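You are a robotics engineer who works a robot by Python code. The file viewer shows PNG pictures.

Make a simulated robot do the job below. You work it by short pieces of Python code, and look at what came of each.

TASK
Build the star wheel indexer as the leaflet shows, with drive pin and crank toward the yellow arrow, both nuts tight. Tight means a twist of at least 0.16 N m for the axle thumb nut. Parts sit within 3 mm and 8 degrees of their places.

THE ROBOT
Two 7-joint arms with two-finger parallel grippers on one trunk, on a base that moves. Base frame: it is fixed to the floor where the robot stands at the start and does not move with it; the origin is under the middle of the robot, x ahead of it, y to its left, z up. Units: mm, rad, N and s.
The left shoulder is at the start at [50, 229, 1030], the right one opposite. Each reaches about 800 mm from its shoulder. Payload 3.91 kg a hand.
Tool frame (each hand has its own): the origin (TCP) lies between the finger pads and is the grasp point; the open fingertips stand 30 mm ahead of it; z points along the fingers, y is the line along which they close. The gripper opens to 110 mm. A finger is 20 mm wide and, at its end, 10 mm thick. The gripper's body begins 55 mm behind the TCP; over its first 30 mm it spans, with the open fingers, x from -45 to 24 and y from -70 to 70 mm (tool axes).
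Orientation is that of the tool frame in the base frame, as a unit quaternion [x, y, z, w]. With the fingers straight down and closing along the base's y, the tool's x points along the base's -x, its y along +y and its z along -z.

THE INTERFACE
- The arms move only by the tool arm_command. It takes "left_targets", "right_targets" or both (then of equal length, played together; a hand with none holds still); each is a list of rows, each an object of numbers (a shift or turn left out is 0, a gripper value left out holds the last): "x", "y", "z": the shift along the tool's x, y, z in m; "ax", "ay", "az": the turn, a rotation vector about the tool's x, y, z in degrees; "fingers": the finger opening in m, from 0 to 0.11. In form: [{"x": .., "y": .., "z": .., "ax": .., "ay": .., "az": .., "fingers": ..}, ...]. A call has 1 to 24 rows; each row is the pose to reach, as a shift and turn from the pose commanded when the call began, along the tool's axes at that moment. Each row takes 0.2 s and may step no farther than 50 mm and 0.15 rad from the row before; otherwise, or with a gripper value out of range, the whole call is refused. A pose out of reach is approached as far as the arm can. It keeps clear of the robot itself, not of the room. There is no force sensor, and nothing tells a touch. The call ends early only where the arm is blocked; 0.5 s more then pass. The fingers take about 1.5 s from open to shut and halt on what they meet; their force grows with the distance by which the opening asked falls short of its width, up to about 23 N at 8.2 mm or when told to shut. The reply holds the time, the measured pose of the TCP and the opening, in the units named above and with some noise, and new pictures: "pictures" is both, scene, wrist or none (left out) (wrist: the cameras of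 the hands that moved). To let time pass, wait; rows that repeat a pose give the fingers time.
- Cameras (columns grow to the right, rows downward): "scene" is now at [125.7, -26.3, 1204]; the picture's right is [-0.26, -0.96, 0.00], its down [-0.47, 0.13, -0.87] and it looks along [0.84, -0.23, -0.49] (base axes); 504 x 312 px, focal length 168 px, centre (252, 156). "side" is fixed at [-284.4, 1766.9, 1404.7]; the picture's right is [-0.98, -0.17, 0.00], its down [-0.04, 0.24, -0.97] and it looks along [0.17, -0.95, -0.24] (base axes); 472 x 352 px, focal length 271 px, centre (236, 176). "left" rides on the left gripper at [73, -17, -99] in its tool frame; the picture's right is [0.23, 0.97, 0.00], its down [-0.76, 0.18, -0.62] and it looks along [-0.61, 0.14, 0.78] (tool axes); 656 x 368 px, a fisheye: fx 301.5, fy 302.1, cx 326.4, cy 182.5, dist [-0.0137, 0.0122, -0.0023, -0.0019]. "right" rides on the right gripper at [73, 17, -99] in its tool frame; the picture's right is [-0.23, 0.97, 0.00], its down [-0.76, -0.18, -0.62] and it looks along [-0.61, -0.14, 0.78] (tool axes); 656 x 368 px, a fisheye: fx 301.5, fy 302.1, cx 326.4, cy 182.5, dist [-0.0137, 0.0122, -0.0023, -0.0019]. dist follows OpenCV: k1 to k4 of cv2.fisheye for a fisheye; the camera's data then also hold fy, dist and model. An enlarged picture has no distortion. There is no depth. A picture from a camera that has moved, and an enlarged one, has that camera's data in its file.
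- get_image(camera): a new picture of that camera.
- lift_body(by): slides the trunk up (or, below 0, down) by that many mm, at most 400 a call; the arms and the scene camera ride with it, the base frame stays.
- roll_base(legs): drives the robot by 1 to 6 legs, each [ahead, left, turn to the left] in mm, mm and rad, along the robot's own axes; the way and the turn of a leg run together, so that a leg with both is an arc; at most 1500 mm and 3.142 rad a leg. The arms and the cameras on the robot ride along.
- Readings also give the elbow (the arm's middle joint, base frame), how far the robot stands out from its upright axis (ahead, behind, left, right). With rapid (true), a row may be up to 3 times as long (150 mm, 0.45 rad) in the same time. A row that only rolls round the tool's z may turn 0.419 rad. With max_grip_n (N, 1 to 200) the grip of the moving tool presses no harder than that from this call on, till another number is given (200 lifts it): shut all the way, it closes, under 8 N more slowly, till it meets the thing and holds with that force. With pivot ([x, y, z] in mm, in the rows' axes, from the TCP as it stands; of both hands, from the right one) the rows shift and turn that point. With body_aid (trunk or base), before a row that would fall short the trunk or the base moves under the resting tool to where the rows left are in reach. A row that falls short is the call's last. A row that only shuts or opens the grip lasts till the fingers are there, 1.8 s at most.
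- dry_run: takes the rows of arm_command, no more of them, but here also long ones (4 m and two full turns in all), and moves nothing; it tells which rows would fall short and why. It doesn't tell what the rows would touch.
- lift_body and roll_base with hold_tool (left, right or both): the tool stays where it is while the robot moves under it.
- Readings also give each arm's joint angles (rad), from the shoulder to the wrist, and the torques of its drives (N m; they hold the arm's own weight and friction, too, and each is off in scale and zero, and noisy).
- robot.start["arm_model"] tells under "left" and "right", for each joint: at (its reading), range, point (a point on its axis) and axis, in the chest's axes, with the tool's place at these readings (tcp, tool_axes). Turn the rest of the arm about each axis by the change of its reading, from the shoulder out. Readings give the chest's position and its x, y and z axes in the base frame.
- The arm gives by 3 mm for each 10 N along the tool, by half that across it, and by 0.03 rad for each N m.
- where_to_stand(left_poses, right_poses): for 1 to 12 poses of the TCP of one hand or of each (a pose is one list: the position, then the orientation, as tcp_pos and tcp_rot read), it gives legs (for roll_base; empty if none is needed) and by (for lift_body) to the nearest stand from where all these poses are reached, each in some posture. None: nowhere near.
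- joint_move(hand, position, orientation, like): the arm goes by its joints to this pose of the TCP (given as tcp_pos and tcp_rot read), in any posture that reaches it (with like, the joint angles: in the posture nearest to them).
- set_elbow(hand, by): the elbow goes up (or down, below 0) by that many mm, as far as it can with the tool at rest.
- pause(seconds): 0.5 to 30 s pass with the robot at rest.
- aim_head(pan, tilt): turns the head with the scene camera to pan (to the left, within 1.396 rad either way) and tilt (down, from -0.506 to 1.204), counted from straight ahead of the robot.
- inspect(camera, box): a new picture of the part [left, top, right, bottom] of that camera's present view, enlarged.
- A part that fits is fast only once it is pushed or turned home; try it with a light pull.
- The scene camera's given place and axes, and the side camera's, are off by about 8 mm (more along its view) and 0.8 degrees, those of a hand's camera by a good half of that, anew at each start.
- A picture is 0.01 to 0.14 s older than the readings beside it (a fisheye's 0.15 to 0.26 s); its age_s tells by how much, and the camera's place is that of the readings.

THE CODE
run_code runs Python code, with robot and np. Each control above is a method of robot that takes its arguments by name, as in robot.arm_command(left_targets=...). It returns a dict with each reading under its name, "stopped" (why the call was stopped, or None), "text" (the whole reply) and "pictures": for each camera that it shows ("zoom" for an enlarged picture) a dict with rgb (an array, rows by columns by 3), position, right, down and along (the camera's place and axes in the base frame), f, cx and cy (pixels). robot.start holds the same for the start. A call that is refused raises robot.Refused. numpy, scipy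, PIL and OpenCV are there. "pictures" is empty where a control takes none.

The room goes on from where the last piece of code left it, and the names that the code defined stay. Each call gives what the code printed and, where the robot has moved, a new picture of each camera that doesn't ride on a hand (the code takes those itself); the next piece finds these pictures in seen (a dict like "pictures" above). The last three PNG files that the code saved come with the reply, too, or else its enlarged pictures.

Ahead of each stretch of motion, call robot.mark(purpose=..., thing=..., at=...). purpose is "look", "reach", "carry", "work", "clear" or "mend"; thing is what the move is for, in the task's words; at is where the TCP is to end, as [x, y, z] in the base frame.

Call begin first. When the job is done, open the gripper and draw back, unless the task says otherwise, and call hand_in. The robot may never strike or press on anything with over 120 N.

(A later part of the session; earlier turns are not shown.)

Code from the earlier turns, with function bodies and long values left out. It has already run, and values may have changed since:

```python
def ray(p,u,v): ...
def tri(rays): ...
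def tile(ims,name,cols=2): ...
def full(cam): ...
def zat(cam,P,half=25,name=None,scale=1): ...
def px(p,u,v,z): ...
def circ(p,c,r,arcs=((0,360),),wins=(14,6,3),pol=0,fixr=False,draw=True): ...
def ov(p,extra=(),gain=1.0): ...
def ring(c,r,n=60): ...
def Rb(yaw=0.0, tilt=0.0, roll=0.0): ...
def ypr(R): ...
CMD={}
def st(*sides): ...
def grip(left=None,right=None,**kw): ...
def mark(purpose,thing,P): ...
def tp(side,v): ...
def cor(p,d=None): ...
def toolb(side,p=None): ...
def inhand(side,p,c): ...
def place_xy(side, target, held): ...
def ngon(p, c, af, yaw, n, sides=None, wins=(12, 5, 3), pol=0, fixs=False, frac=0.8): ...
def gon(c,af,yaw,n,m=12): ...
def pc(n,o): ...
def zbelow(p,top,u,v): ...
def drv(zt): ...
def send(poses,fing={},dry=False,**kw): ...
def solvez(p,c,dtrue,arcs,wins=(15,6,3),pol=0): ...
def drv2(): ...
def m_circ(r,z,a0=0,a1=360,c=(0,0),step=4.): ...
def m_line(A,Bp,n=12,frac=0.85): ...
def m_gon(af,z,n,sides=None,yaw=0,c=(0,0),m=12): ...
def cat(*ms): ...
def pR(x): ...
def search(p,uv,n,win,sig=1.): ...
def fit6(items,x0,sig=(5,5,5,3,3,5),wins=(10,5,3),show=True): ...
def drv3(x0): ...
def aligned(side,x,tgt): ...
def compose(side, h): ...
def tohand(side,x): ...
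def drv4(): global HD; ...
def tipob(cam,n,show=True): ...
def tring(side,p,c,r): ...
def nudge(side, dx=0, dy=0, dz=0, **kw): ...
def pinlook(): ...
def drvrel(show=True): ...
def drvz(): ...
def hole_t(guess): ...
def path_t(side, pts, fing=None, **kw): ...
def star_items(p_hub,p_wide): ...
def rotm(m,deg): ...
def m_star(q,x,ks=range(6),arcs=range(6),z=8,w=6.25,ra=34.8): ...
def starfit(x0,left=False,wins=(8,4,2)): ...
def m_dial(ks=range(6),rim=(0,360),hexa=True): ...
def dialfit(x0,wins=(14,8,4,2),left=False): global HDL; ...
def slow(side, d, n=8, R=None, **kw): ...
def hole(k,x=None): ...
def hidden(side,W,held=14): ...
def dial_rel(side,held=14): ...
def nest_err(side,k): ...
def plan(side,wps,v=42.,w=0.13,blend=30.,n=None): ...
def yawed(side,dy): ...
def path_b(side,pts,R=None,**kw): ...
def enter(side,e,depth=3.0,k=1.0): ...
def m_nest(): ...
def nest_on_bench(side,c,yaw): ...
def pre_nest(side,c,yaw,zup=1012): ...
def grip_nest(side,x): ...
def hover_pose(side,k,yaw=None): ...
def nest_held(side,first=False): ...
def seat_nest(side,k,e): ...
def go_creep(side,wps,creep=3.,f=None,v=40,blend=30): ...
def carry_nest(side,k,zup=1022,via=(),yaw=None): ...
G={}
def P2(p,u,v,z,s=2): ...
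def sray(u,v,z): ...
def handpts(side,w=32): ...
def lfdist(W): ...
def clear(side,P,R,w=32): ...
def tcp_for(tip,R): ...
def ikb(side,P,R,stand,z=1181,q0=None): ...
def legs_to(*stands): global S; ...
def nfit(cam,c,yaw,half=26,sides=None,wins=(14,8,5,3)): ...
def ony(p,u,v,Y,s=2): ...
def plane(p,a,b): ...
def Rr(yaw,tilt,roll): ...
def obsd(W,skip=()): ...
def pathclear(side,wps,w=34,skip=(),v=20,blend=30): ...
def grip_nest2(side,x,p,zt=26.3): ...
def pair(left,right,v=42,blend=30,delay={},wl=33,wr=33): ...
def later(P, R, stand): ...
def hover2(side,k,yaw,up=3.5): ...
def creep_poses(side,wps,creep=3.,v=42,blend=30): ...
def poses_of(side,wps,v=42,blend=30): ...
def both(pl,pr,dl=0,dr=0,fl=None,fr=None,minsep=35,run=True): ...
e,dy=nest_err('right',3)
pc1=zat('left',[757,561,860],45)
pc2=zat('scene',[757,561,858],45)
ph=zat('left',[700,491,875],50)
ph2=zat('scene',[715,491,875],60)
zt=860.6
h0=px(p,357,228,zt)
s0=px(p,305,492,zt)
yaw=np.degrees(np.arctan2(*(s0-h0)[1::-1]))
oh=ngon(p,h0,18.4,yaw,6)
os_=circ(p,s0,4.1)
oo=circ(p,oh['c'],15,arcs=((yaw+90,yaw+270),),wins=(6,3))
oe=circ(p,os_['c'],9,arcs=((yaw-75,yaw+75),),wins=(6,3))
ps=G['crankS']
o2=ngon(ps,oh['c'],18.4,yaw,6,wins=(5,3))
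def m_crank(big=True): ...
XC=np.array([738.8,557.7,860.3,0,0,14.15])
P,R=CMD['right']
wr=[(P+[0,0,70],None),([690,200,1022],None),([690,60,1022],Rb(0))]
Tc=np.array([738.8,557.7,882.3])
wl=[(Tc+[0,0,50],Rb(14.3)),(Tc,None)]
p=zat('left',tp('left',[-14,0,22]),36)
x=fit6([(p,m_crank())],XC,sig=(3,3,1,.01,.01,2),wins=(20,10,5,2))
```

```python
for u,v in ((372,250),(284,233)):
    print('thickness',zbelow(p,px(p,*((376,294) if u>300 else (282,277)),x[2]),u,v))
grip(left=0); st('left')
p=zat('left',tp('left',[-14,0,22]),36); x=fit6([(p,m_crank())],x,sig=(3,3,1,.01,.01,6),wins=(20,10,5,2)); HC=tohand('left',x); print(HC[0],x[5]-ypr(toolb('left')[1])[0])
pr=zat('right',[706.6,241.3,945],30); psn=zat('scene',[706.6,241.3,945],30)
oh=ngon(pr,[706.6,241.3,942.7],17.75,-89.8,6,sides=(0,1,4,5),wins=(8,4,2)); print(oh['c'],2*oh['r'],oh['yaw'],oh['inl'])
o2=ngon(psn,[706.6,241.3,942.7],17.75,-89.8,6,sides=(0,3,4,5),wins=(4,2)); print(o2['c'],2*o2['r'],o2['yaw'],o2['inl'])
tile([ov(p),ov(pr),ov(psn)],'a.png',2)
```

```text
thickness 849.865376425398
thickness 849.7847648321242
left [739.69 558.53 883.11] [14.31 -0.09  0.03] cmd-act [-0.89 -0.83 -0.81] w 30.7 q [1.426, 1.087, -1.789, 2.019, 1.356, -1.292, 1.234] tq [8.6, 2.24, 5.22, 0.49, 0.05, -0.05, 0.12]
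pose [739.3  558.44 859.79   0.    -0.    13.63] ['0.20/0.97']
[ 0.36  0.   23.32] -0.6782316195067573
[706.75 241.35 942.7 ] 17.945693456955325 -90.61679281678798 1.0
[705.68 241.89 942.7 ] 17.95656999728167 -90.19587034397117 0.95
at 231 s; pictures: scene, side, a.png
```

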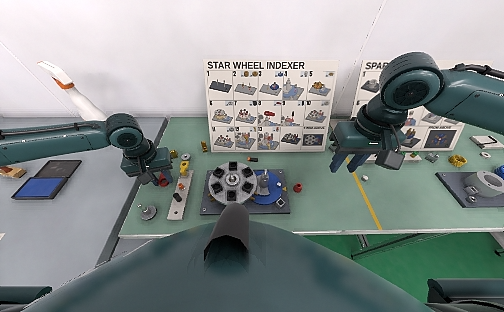

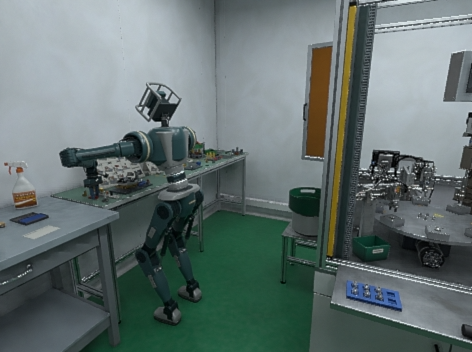

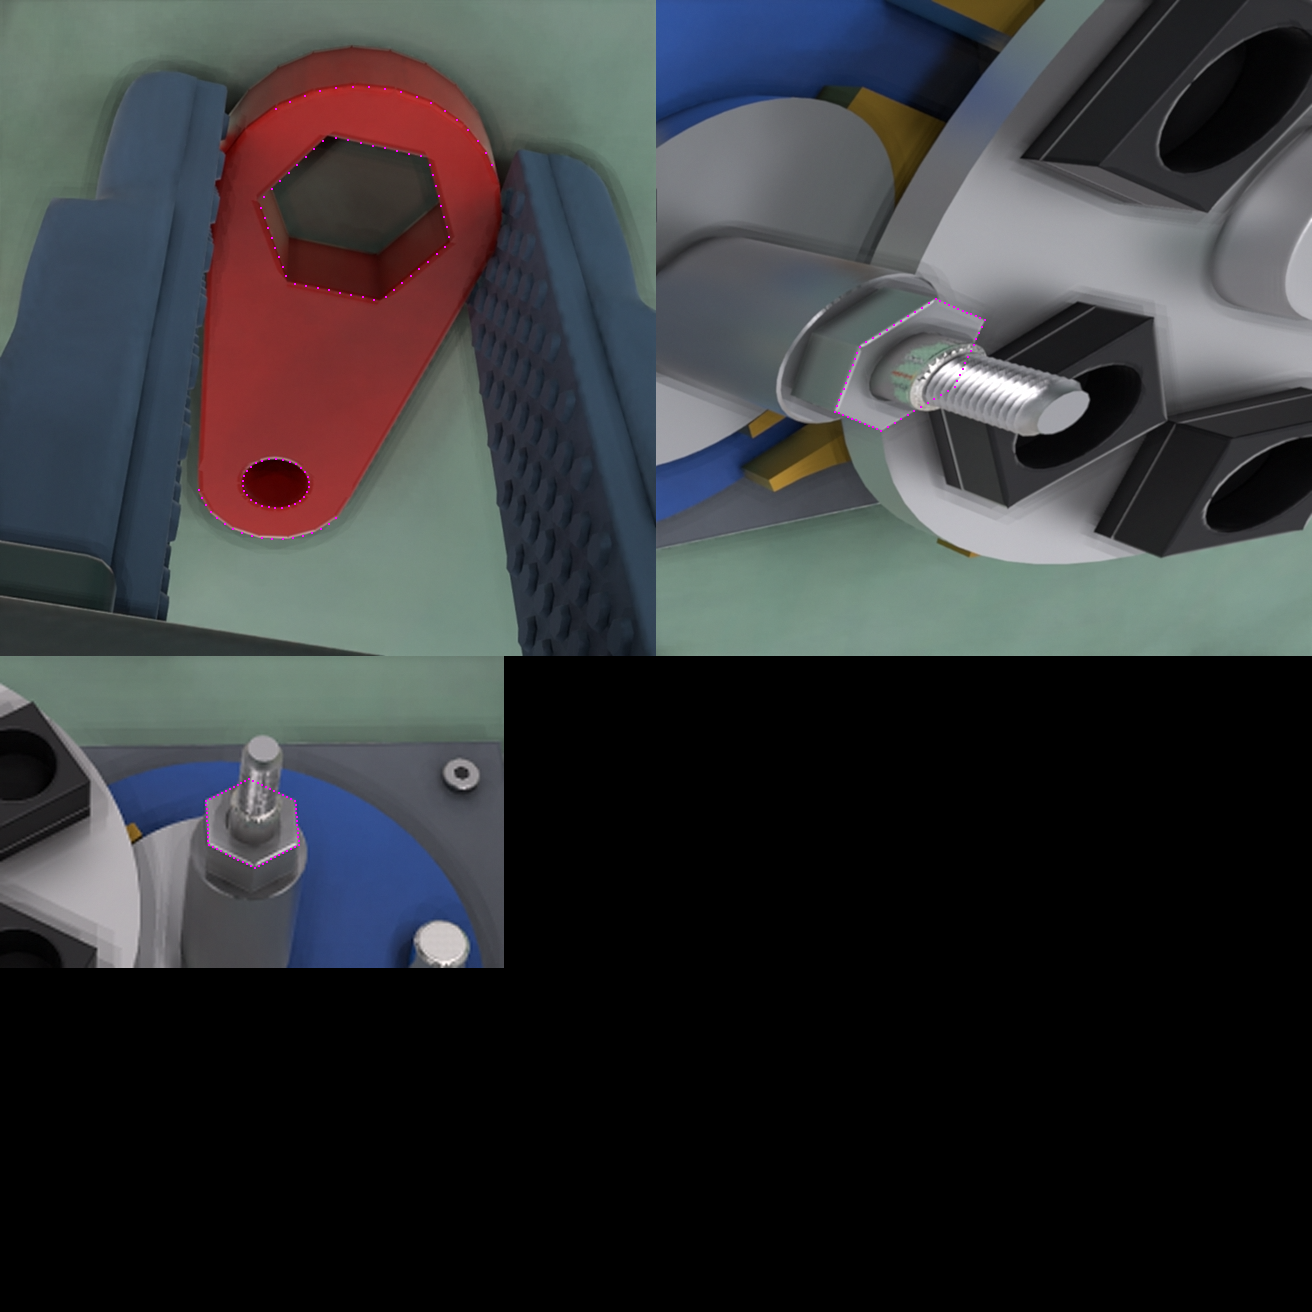

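```python
def pose_for(side,h,x):  # TCP pose that puts the held part (in-hand h) at x
    R=pR(np.array(x,float))@h[1].T; return np.array(x[:3])-R@h[0],R
Tk,Rk=pose_for('left',HC,[706.7,241.35,942.7+9.7+3,0,0,-90.2]); print(Tk,ypr(Rk))
P,R=CMD['left']
wl=[([P[0],P[1],940],None),([725,480,1015],Rb(-20)),([Tk[0],Tk[1]+12,1018],Rk),([Tk[0],Tk[1],1008],None),(Tk,None)]
mark('carry','crank',Tk); ps=creep_poses('left',wl,v=42,blend=22); print([np.round(q[0]).tolist() for q in ps[-12:]])
both(ps,[CMD['right']],run=False)
```

```text
[706.69 240.95 978.72] [-89.52  -0.09   0.03]
[[712.0, 315.0, 1017.0], [710.0, 292.0, 1017.0], [708.0, 269.0, 1018.0], [707.0, 249.0, 1014.0], [707.0, 241.0, 995.0], [707.0, 241.0, 984.0], [707.0, 241.0, 982.0], [707.0, 241.0, 981.0], [707.0, 241.0, 980.0], [707.0, 241.0, 979.0], [707.0, 241.0, 979.0], [707.0, 241.0, 979.0]]
rows 25 hand-hand 62
at 231 s; pictures: scene, side
```

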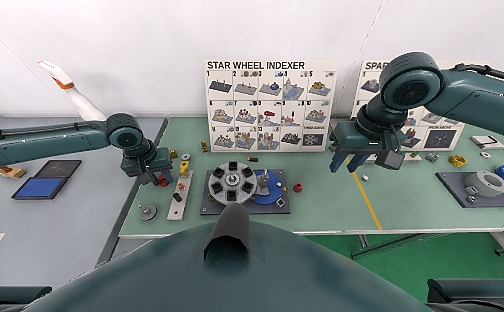

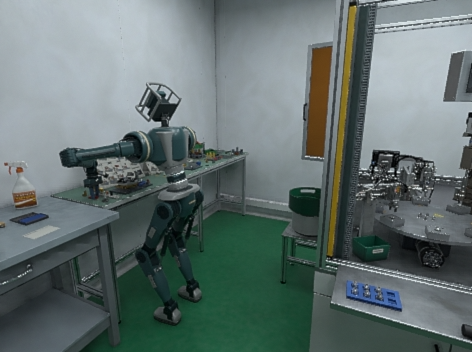

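```python
wl=[([P[0],P[1],940],None),([725,480,1015],Rb(-20)),([Tk[0],Tk[1]+12,1018],Rk),([Tk[0],Tk[1],1007],None)]
both(poses_of('left',wl,v=44,blend=22),[CMD['right']]); st('left')
def crank_held():
    global HC
    p=zat('left',tp('left',[-14,0,22]),36); x=fit6([(p,m_crank())],compose('left',HC),sig=(3,3,1,.01,.01,6),wins=(10,5,2)); HC=tohand('left',x); print(' in hand',HC[0]); return x,p
x,p=crank_held()
pt=zat('left',[706.7,241.3,955],22)
pr=zat('right',[706.6,241.3,960],36)
tile([ov(p),ov(pt,[gon([706.7,241.35,942.7],18,-90.4,6),ring([706.7,241.35,967.8],2.95,20)]),ov(pr)],'a.png',2)
```

```text
rows 20 hand-hand 63
left [ 705.94  241.74 1008.15] [-89.41  -0.22  -0.08] cmd-act [ 0.75 -0.79 -1.15] w 30.7 q [1.635, 0.136, -1.593, 1.777, 1.634, -1.55, 0.094] tq [10.99, 1.2, 6.16, -1.0, 0.05, 0.0, 0.13]
pose [705.89 242.18 984.8    0.13   0.12 -90.09] ['0.30/0.99']
 in hand [ 0.35 -0.02 23.35]
at 235 s; pictures: scene, side, a.png
```

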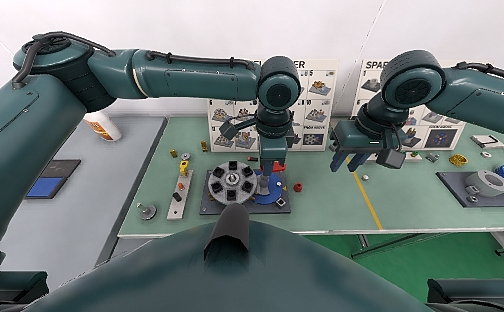

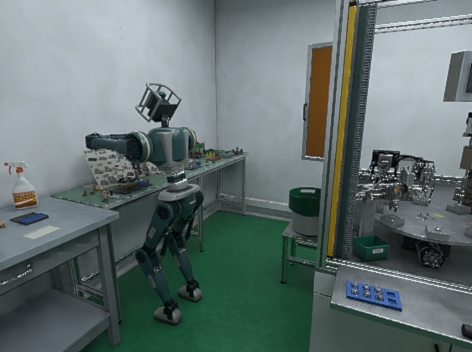

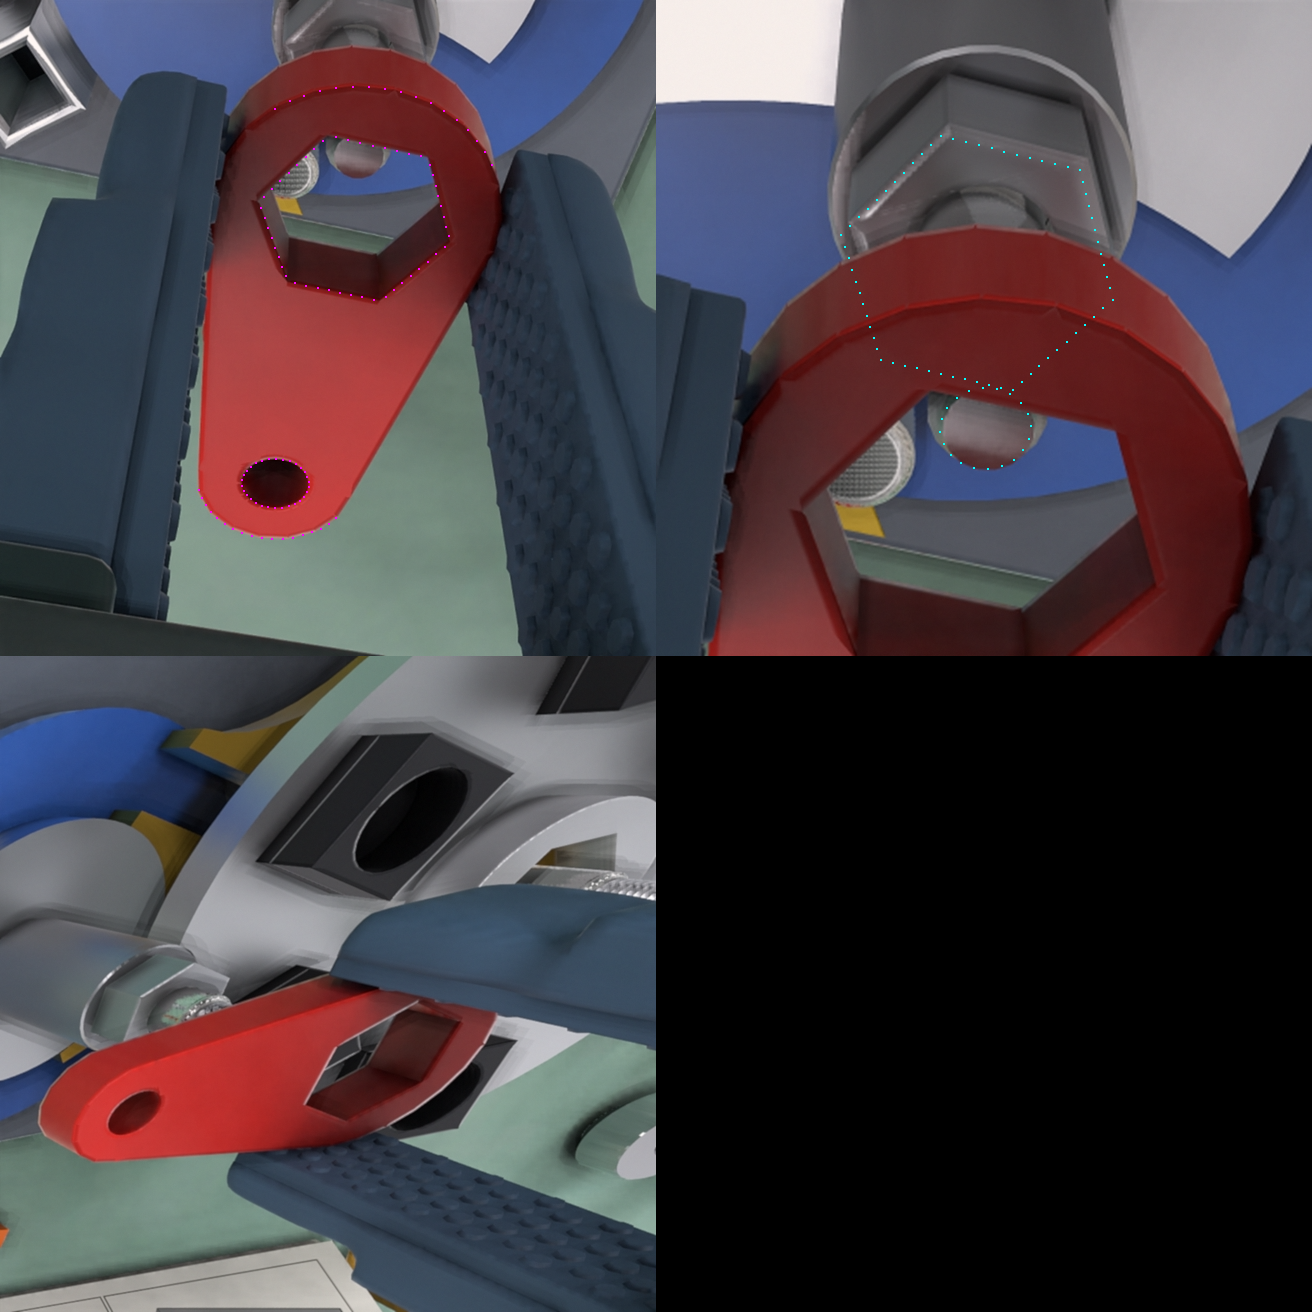

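```python
pt['ov']=[]; ot=circ(pt,[706.7,241.35,967.8],2.95,arcs=((-210,30),),wins=(8,4,2)); pc('tip',ot)
oh=ngon(pt,[706.7,241.35,942.7],18,-90.4,6,sides=(2,3,4),wins=(6,3),fixs=True); print(oh['c'],oh['yaw'],oh['inl'])
osh=circ(pt,[706.7,241.35,932.9],12,arcs=((0,180),),wins=(8,4,2)); pc('shoulder',osh)
tgt=(oh['c'][:2]+ot['c'][:2])/2; e=np.r_[tgt-x[:2],942.7+9.7+2.3-x[2]]; print(e)
P,R=CMD['left']; T=P+e
go_creep('left',[(P+[e[0],e[1],-10],None),(T,None)],v=12,blend=3); st('left')
x,p=crank_held()
pt=zat('left',[706.7,241.3,955],20); ot=circ(pt,[706.7,241.35,967.8],2.95,wins=(20,8,4,2)); pc('tip',ot)
pr=zat('right',[706.6,241.3,945],26); psn=zat('scene',[706.6,241.3,945],26)
tile([ov(p),ov(pt,[gon([706.7,241.35,942.7],18,-90.4,6)]),ov(pr),psn],'a.png',2)
```

```text
tip [706.95 241.34 967.8 ] d=5.97  mad=0.01 inl=0.97
[706.72 241.34 942.7 ] -91.08633871588654 0.5111111111111111
shoulder [707.14 242.2  932.9 ] d=23.51  mad=0.03 inl=0.88
[  0.95  -0.84 -30.1 ]
10 rows
left [707.59 240.46 976.88] [-89.41  -0.09  -0.15] cmd-act [ 0.04 -0.35  0.03] w 30.7 q [1.583, 0.131, -1.639, 1.768, 1.573, -1.508, 0.089] tq [11.04, 1.33, 5.98, -0.61, -0.03, 0.04, 0.17]
pose [707.55 240.82 953.47   0.     0.18 -90.14] ['0.29/0.92']
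 in hand [ 0.32  0.02 23.4 ]
tip [705.89 241.54 967.8 ] d=5.91  mad=0.02 inl=0.95
at 238 s; pictures: scene, side, a.png
```

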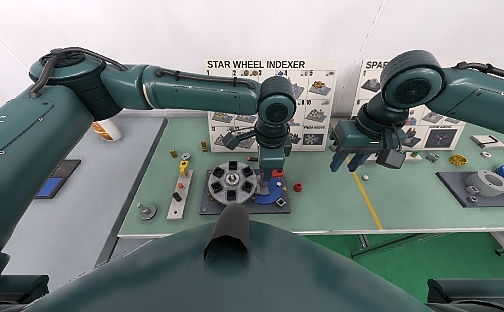

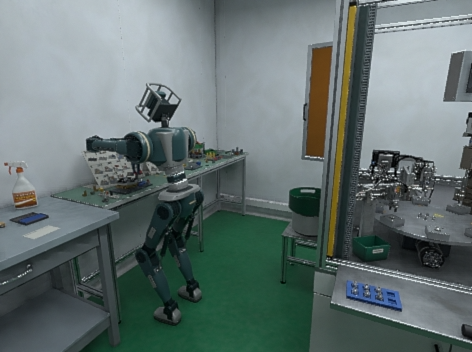

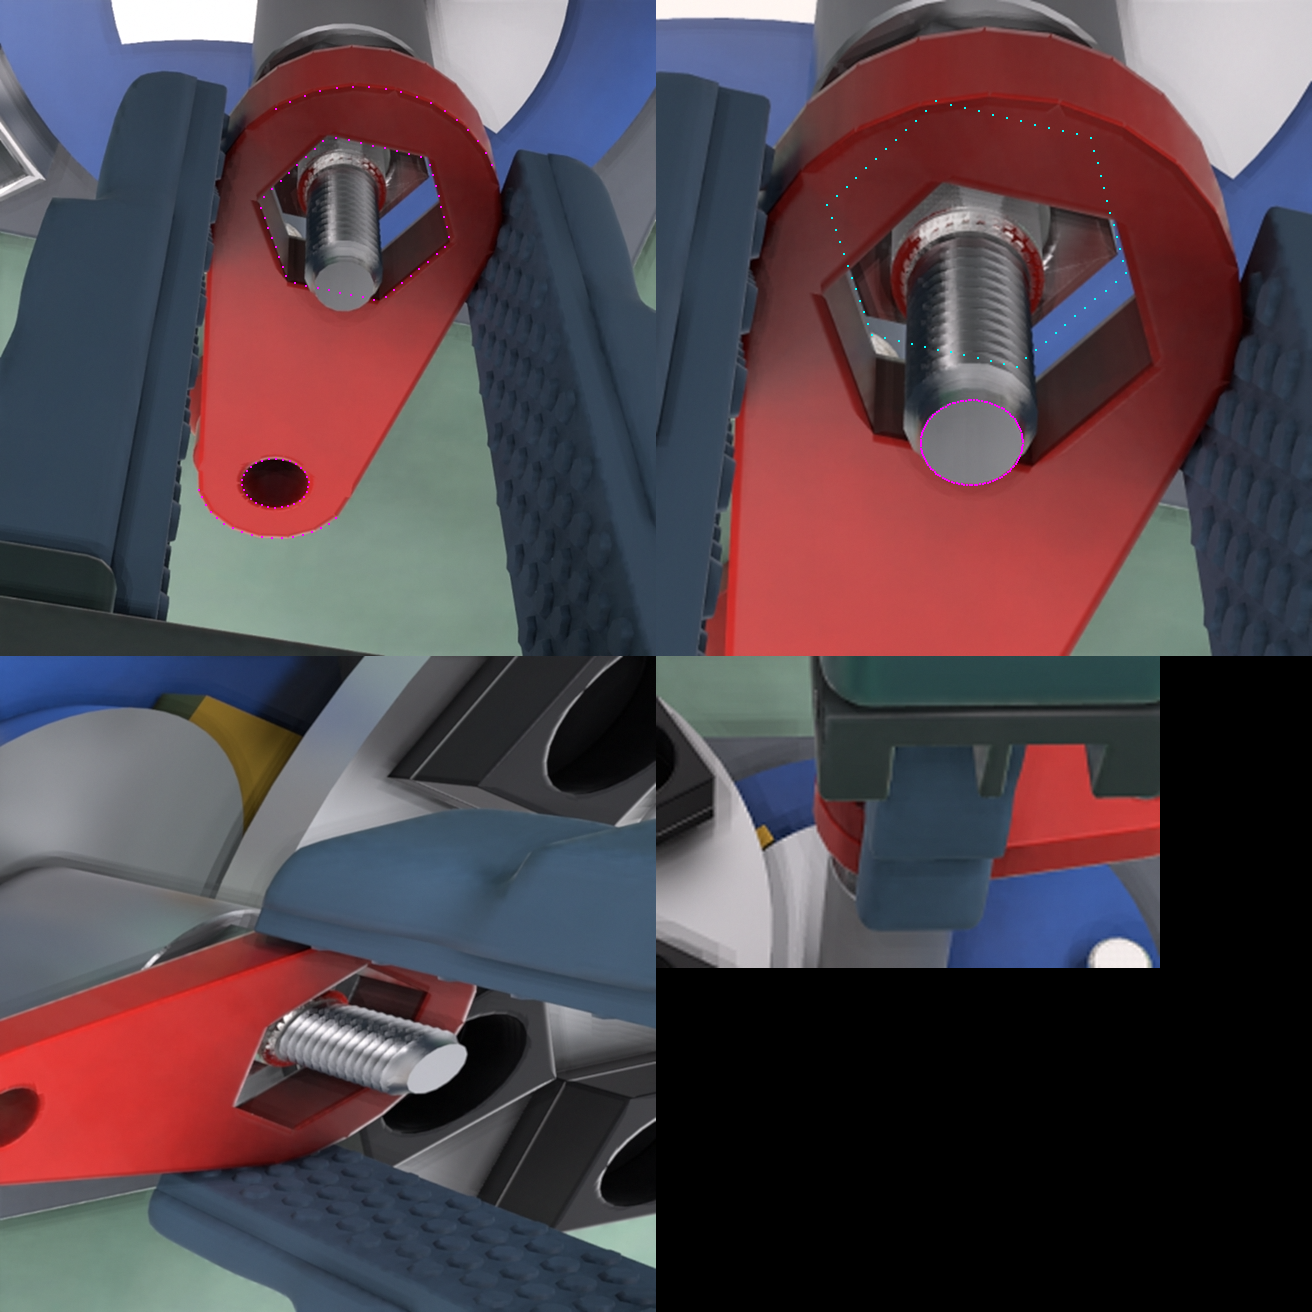

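```python
def axle2_rel(show=True):
    pw=zat('left',[706.7,235,890],70); pt=zat('left',[706.7,241.3,955],20)
    x0=[706.7,241.35,872.2,0,0,-90.4]; m=m_circ(55.8,8,0,360,step=3); W=m[0]@pR(np.array(x0)).T+x0[:3]
    f=full('left'); ok=~hidden('left',W,held=0); a=np.degrees(np.arctan2(W[:,1]-241.35,W[:,0]-706.7)); ok&=(abs(W[:,0]-706.7)>32)&(W[:,1]<268)
    ot=circ(pt,[706.7,241.35,967.8],2.95,wins=(20,8,4,2),draw=False); x0[:2]=ot['c'][:2]
    x=fit6([(pw,(m[0][ok],m[1][ok])),(pt,m_circ(2.96,95.6,step=8))],x0,sig=(3,3,3,.15,.15,.01),wins=(12,6,3,2),show=show); return x,pw,pt
xa,pw,pt=axle2_rel()
oh=ngon(pt,np.r_[xa[:2],xa[2]+70.5],18,-90.4,6,sides=(0,1,5),wins=(6,3),fixs=True); print(oh['c'],oh['yaw'],oh['inl'])
print('e',xa[:2]-x[:2],xa[2]+70.5+9.7-x[2])
pr['ov']=[]; otr=circ(pr,[706.7,241.35,967.8],2.95,wins=(10,4,2)); pc('tip R',otr)
pr2=zat('right',[706.6,222,952],42); xr_=fit6([(pr2,cat(m_gon(18.8,0,6,sides=(0,1,5),m=8),m_circ(4.27,0,c=(40,0),step=12)))],x,sig=(3,3,0.3,.01,.01,.3),wins=(8,4,2))
tile([ov(pw),ov(pt),ov(pr2)],'a.png',2)
```

```text
pose [706.14 241.83 871.86   0.31  -0.11 -90.4 ] ['0.07/1.00', '0.17/0.96']
[706.56 241.61 942.36] -90.91209088008743 0.4222222222222222
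e [-1.41  1.01] -1.4122534723337594
tip R [707.3  242.72 967.8 ] d=6.03  mad=0.01 inl=1.00
pose [708.88 242.32 953.48   0.     0.18 -89.98] ['0.19/0.93']
at 238 s; pictures: a.png
```

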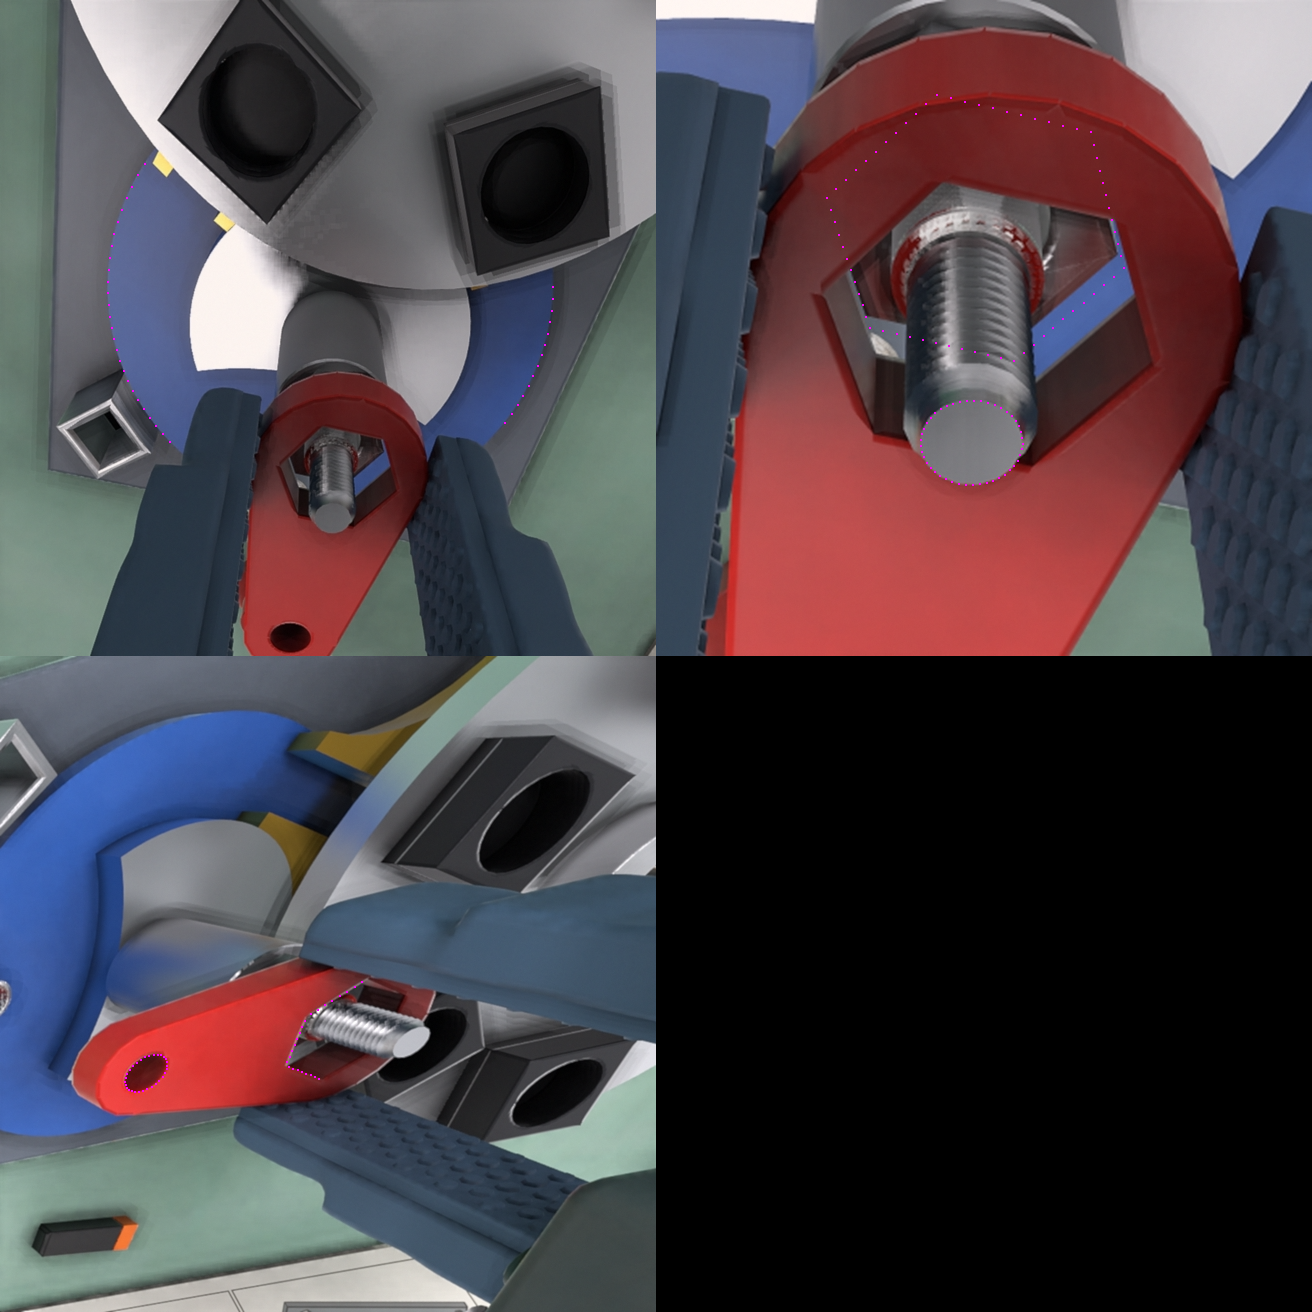

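```python
slow('left',[-1.4,1.0,-1.3],5); st('left')
x,p=crank_held(); xa,pw,pt=axle2_rel(); e=np.r_[xa[:2]-x[:2],xa[2]+69.3+9.7-x[2]]; print('e',e)
tile([ov(p),ov(pt)],'a.png',2)
```

```text
left [706.57 241.63 975.74] [-89.46  -0.21  -0.19] cmd-act [-0.33 -0.52 -0.13] w 30.7 q [1.58, 0.134, -1.641, 1.775, 1.569, -1.506, 0.094] tq [10.98, 1.33, 5.95, -0.41, 0.09, -0.07, 0.14]
pose [706.49 242.04 952.34   0.13   0.22 -90.17] ['0.31/0.93']
 in hand [ 0.32  0.   23.4 ]
pose [706.4  242.17 872.85   0.48  -0.04 -90.4 ] ['0.10/1.00', '0.19/0.96']
e [-0.09  0.14 -0.49]
at 239 s; pictures: scene, side, a.png
```

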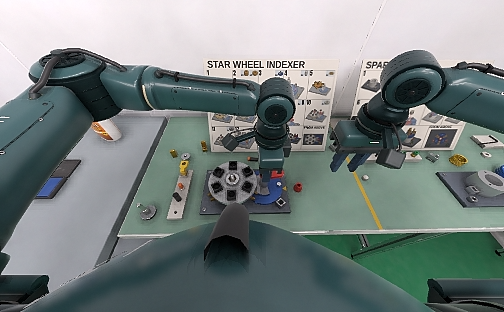

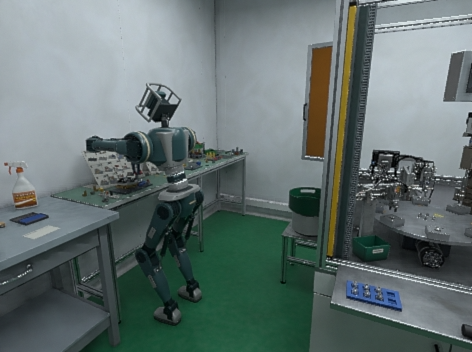

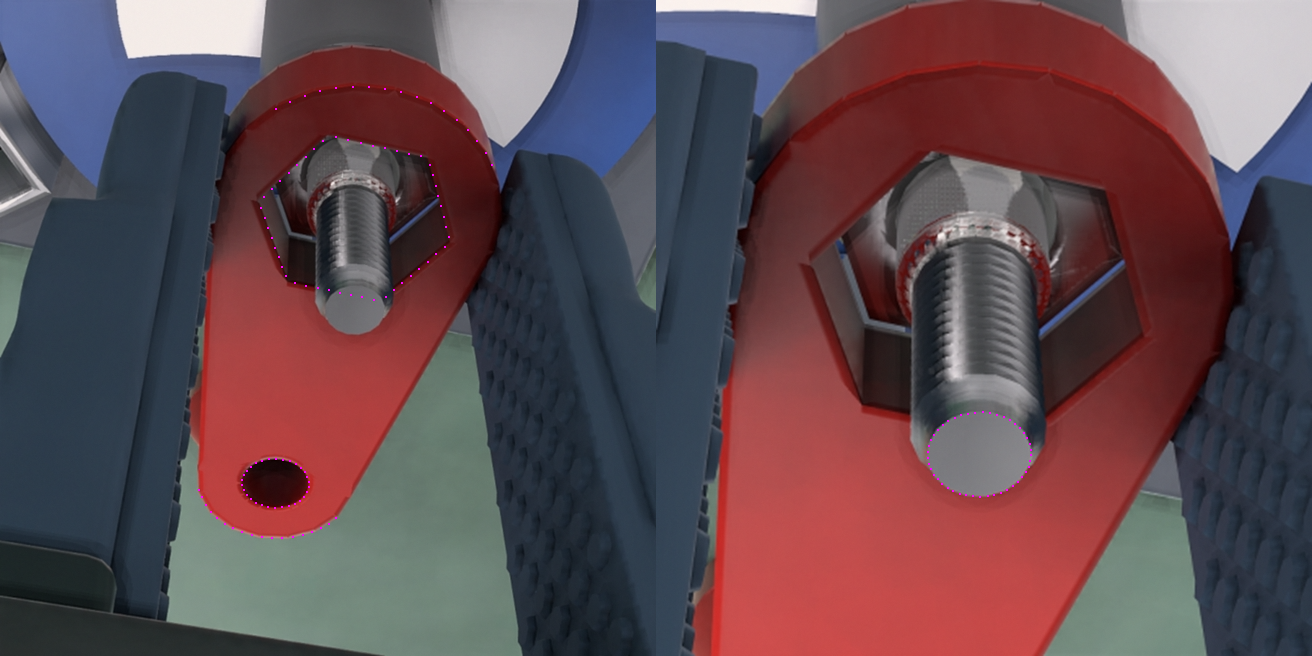

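```python
slow('left',[0,0.05,-4],5); st('left')
x,p=crank_held(); xa,pw,pt=axle2_rel(); e=np.r_[xa[:2]-x[:2],xa[2]+69.3+9.7-x[2]]; print('e',e)
tile([ov(p),ov(pt)],'a.png',2)
```

```text
left [706.94 242.31 971.83] [-89.45  -0.22  -0.22] cmd-act [-0.7  -1.15 -0.23] w 30.7 q [1.574, 0.134, -1.646, 1.773, 1.562, -1.503, 0.094] tq [10.98, 1.06, 5.91, -0.43, 0.02, 0.02, 0.19]
pose [706.84 242.72 948.44   0.13   0.25 -90.13] ['0.34/0.96']
 in hand [ 0.32 -0.01 23.4 ]
pose [706.69 242.9  871.85   0.5   -0.05 -90.4 ] ['0.09/1.00', '0.16/0.93']
e [-0.15  0.18  2.41]
at 240 s; pictures: scene, side, a.png
```

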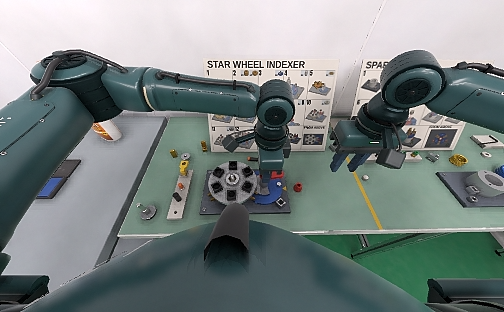

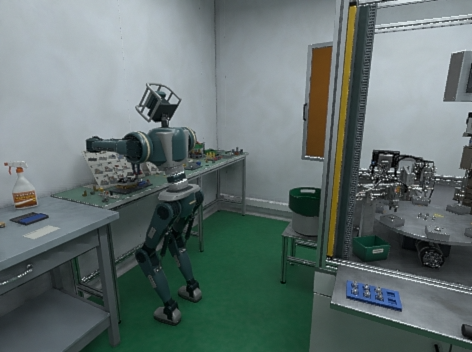

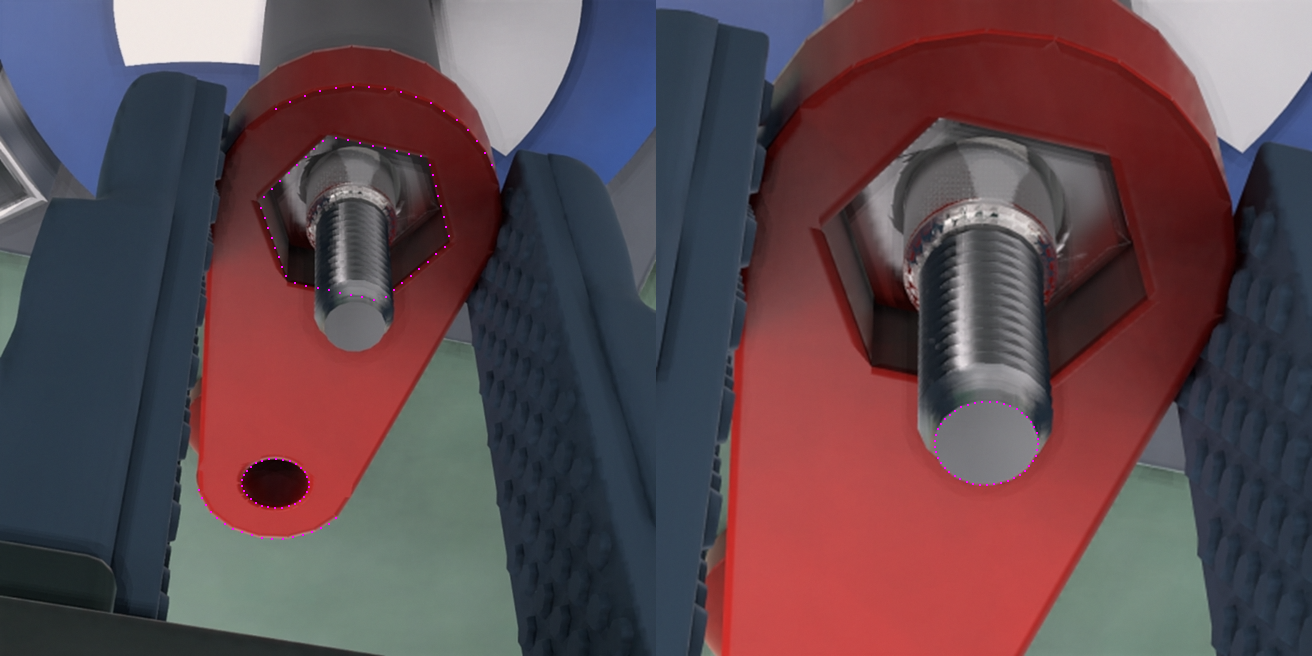

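```python
mark('work','crank',CMD['left'][0]-[0,0,8])
slow('left',[-0.1,0.1,-9.6],6); st('left')
x,p=crank_held(); xa,pw,pt=axle2_rel(); e=np.r_[xa[:2]-x[:2],xa[2]+69.3+9.7-x[2]]; print('e',e)
pr=zat('right',[706.6,235,938],30)
tile([ov(p),ov(pt),pr],'a.png',2)
```

```text
left [707.11 241.84 964.96] [-89.36  -0.17   0.15] cmd-act [-0.97 -0.59 -2.95] w 30.7 q [1.562, 0.133, -1.656, 1.775, 1.543, -1.491, 0.099] tq [10.11, 1.07, 4.61, 0.52, 0.24, 0.15, 0.23]
pose [707.42 242.17 941.54   0.09  -0.11 -90.44] ['0.41/0.82']
 in hand [ 0.25  0.25 23.42]
pose [707.34 242.49 872.67   0.49  -0.33 -90.4 ] ['0.11/1.00', '0.13/0.96']
e [-0.07  0.32 10.13]
at 241 s; pictures: scene, side, a.png
```

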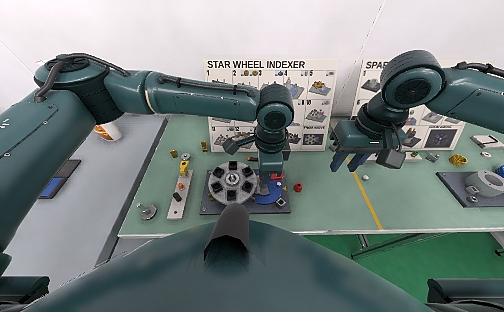

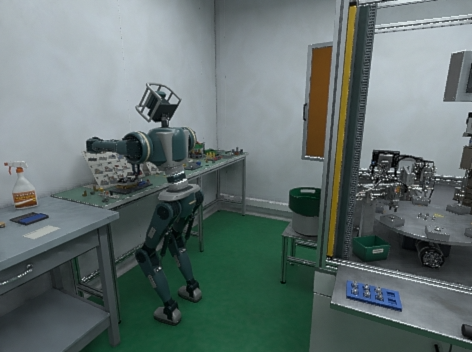

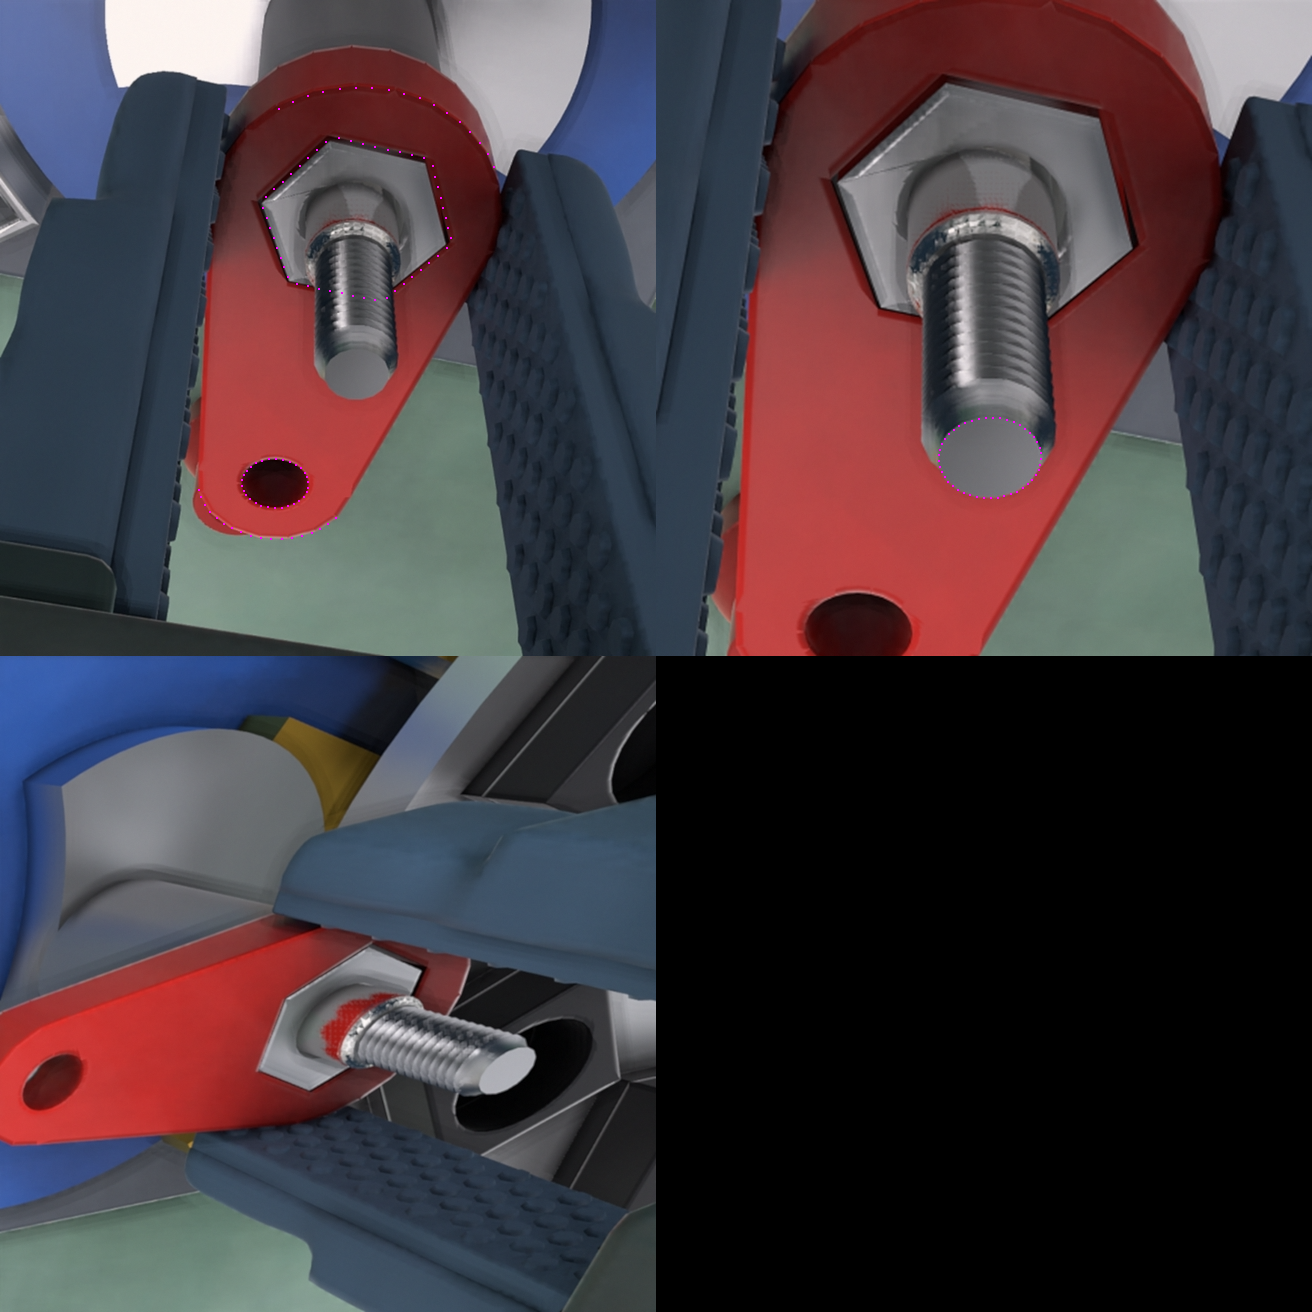

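```python
mark('clear','crank',CMD['left'][0]+[0,0,55]); slow('left',[0,0,1.8],2); grip(left=41)
P,R=CMD['left']; Rh=Rb(-40,10); Ch=np.array([675.3,491.5,890.6]); Th=Ch-Rh@[0,0,13]; pre=Th+[0,0,24]
wl=[(P+[0,0,52],None),([690,420,1012],Rh),([pre[0],pre[1],975],None),(pre,None)]
mark('reach','handle',Th)
both(poses_of('left',wl,v=42,blend=25),poses_of('right',[([700,-25,1022],None)]),fl=(27,0.5)); st('left','right')
p=zat('left',Ch-[0,0,8],22); o=circ(p,Ch,7.3,wins=(30,15,6,3)); pc('top',o); print(inhand('left',p,o['c']))
ps=zat('scene',[706.6,215,940],40)
tile([ov(p,[],1.7),ps],'a.png')
```

```text
rows 16 hand-hand 72
left [673.5  494.07 928.58] [-39.98  10.04   0.04] cmd-act [ 0.07 -1.12 -1.17] w 26.9 q [1.4, 1.143, -1.707, 2.403, 1.203, -1.286, 0.623] tq [6.43, 1.44, 4.11, 0.78, -0.12, 0.26, 0.14]
right [ 701.41  -23.66 1022.55] [ 0.17 -0.01  0.07] cmd-act [-1.41 -1.34 -0.55] w 32.2 q [1.484, 1.326, -1.395, 2.175, 1.607, -1.658, 0.831] tq [7.21, 0.77, 6.76, -0.16, -0.02, -0.1, -0.1]
top [674.61 491.53 890.6 ] d=16.07  mad=0.04 inl=0.97
[ 4.18 -1.27 37.83]
at 246 s; pictures: scene, side, a.png
```

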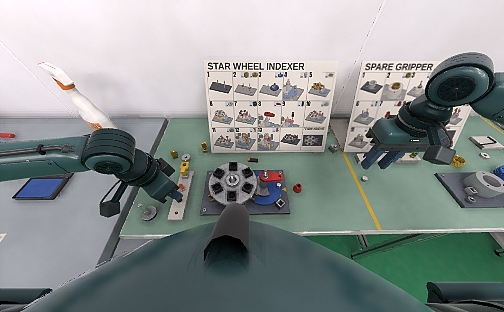

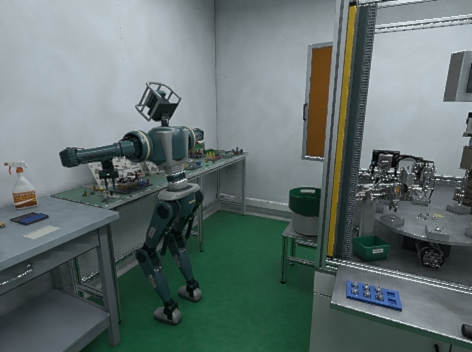

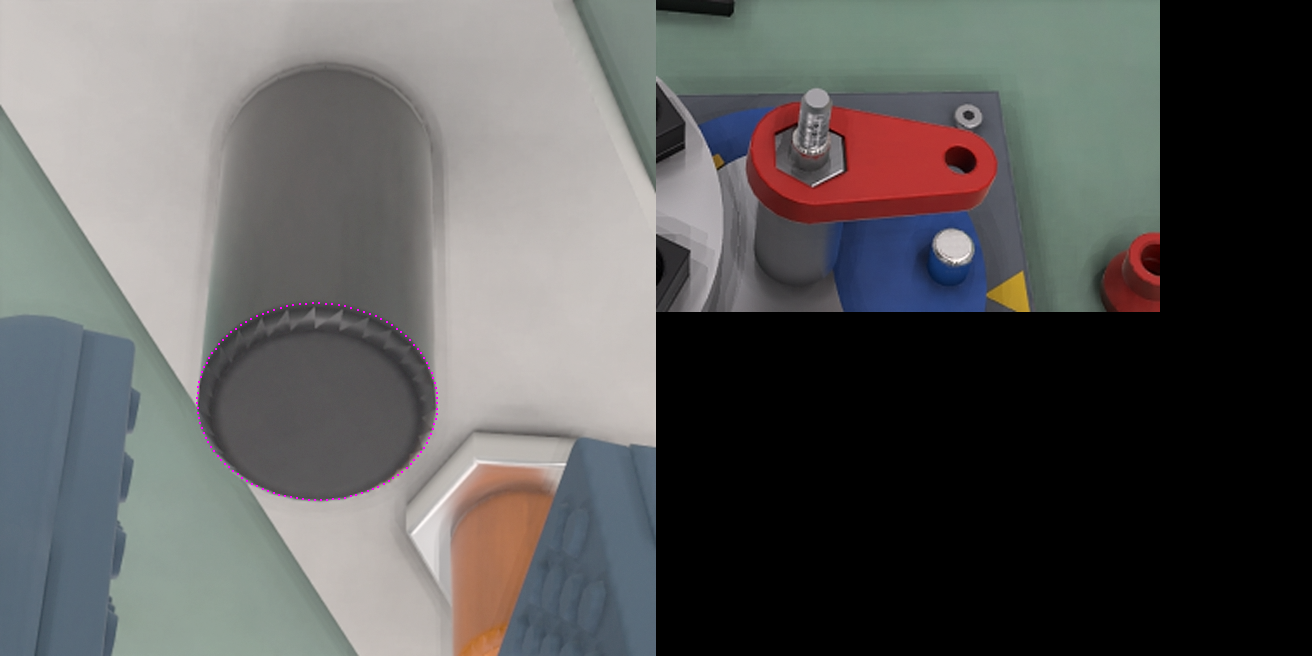

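```python
def m_handle(yaw_cam):  # origin: top centre; yaw_cam: direction from the part to the camera
    return cat(m_circ(6.9,0,yaw_cam+110,yaw_cam+250,step=8),m_circ(8,-1.1,yaw_cam-70,yaw_cam+70,step=8),m_circ(8,-32,yaw_cam-50,yaw_cam+50,step=8))
def camdir(side,P):
    d=cor(full(side))['position']-np.array(P[:3]); return np.degrees(np.arctan2(d[1],d[0]))
p['ov']=[]; xh=fit6([(p,m_handle(camdir('left',Ch)))],[675,491.3,890.8,0,0,0],sig=(3,3,0.7,.01,.01,.01),wins=(12,6,3))
Pt,Rt=toolb('left'); d=(xh[:3]-[0,0,8]-Rt@[0,0,21])-Pt; print(d)
P,R=CMD['left']; go_creep('left',[(P+[d[0],d[1],-8],None),(P+d,None)],v=10,blend=3,creep=2); st('left')
p2=zat('left',Ch-[0,0,12],24); xh=fit6([(p2,m_handle(camdir('left',Ch)))],xh,sig=(3,3,0.7,.01,.01,.01),wins=(20,12,6,3)); print(inhand('left',p2,xh[:3]-[0,0,8]))
tile([ov(p,[],1.7),ov(p2,[],1.7)],'a.png')
```

```text
pose [673.83 491.97 893.28  -0.    -0.     0.  ] ['0.56/0.73']
[ -2.49   0.24 -22.62]
10 rows
left [670.74 494.66 906.08] [-39.94  10.02  -0.08] cmd-act [ 0.34 -1.47 -1.3 ] w 26.9 q [1.344, 1.133, -1.738, 2.382, 1.124, -1.246, 0.634] tq [6.43, 3.14, 4.19, 1.01, -0.11, 0.25, 0.14]
pose [673.19 493.4  892.23  -0.    -0.     0.  ] ['0.48/0.82']
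[ 1.16  0.63 21.99]
at 248 s; pictures: scene, side, a.png
```

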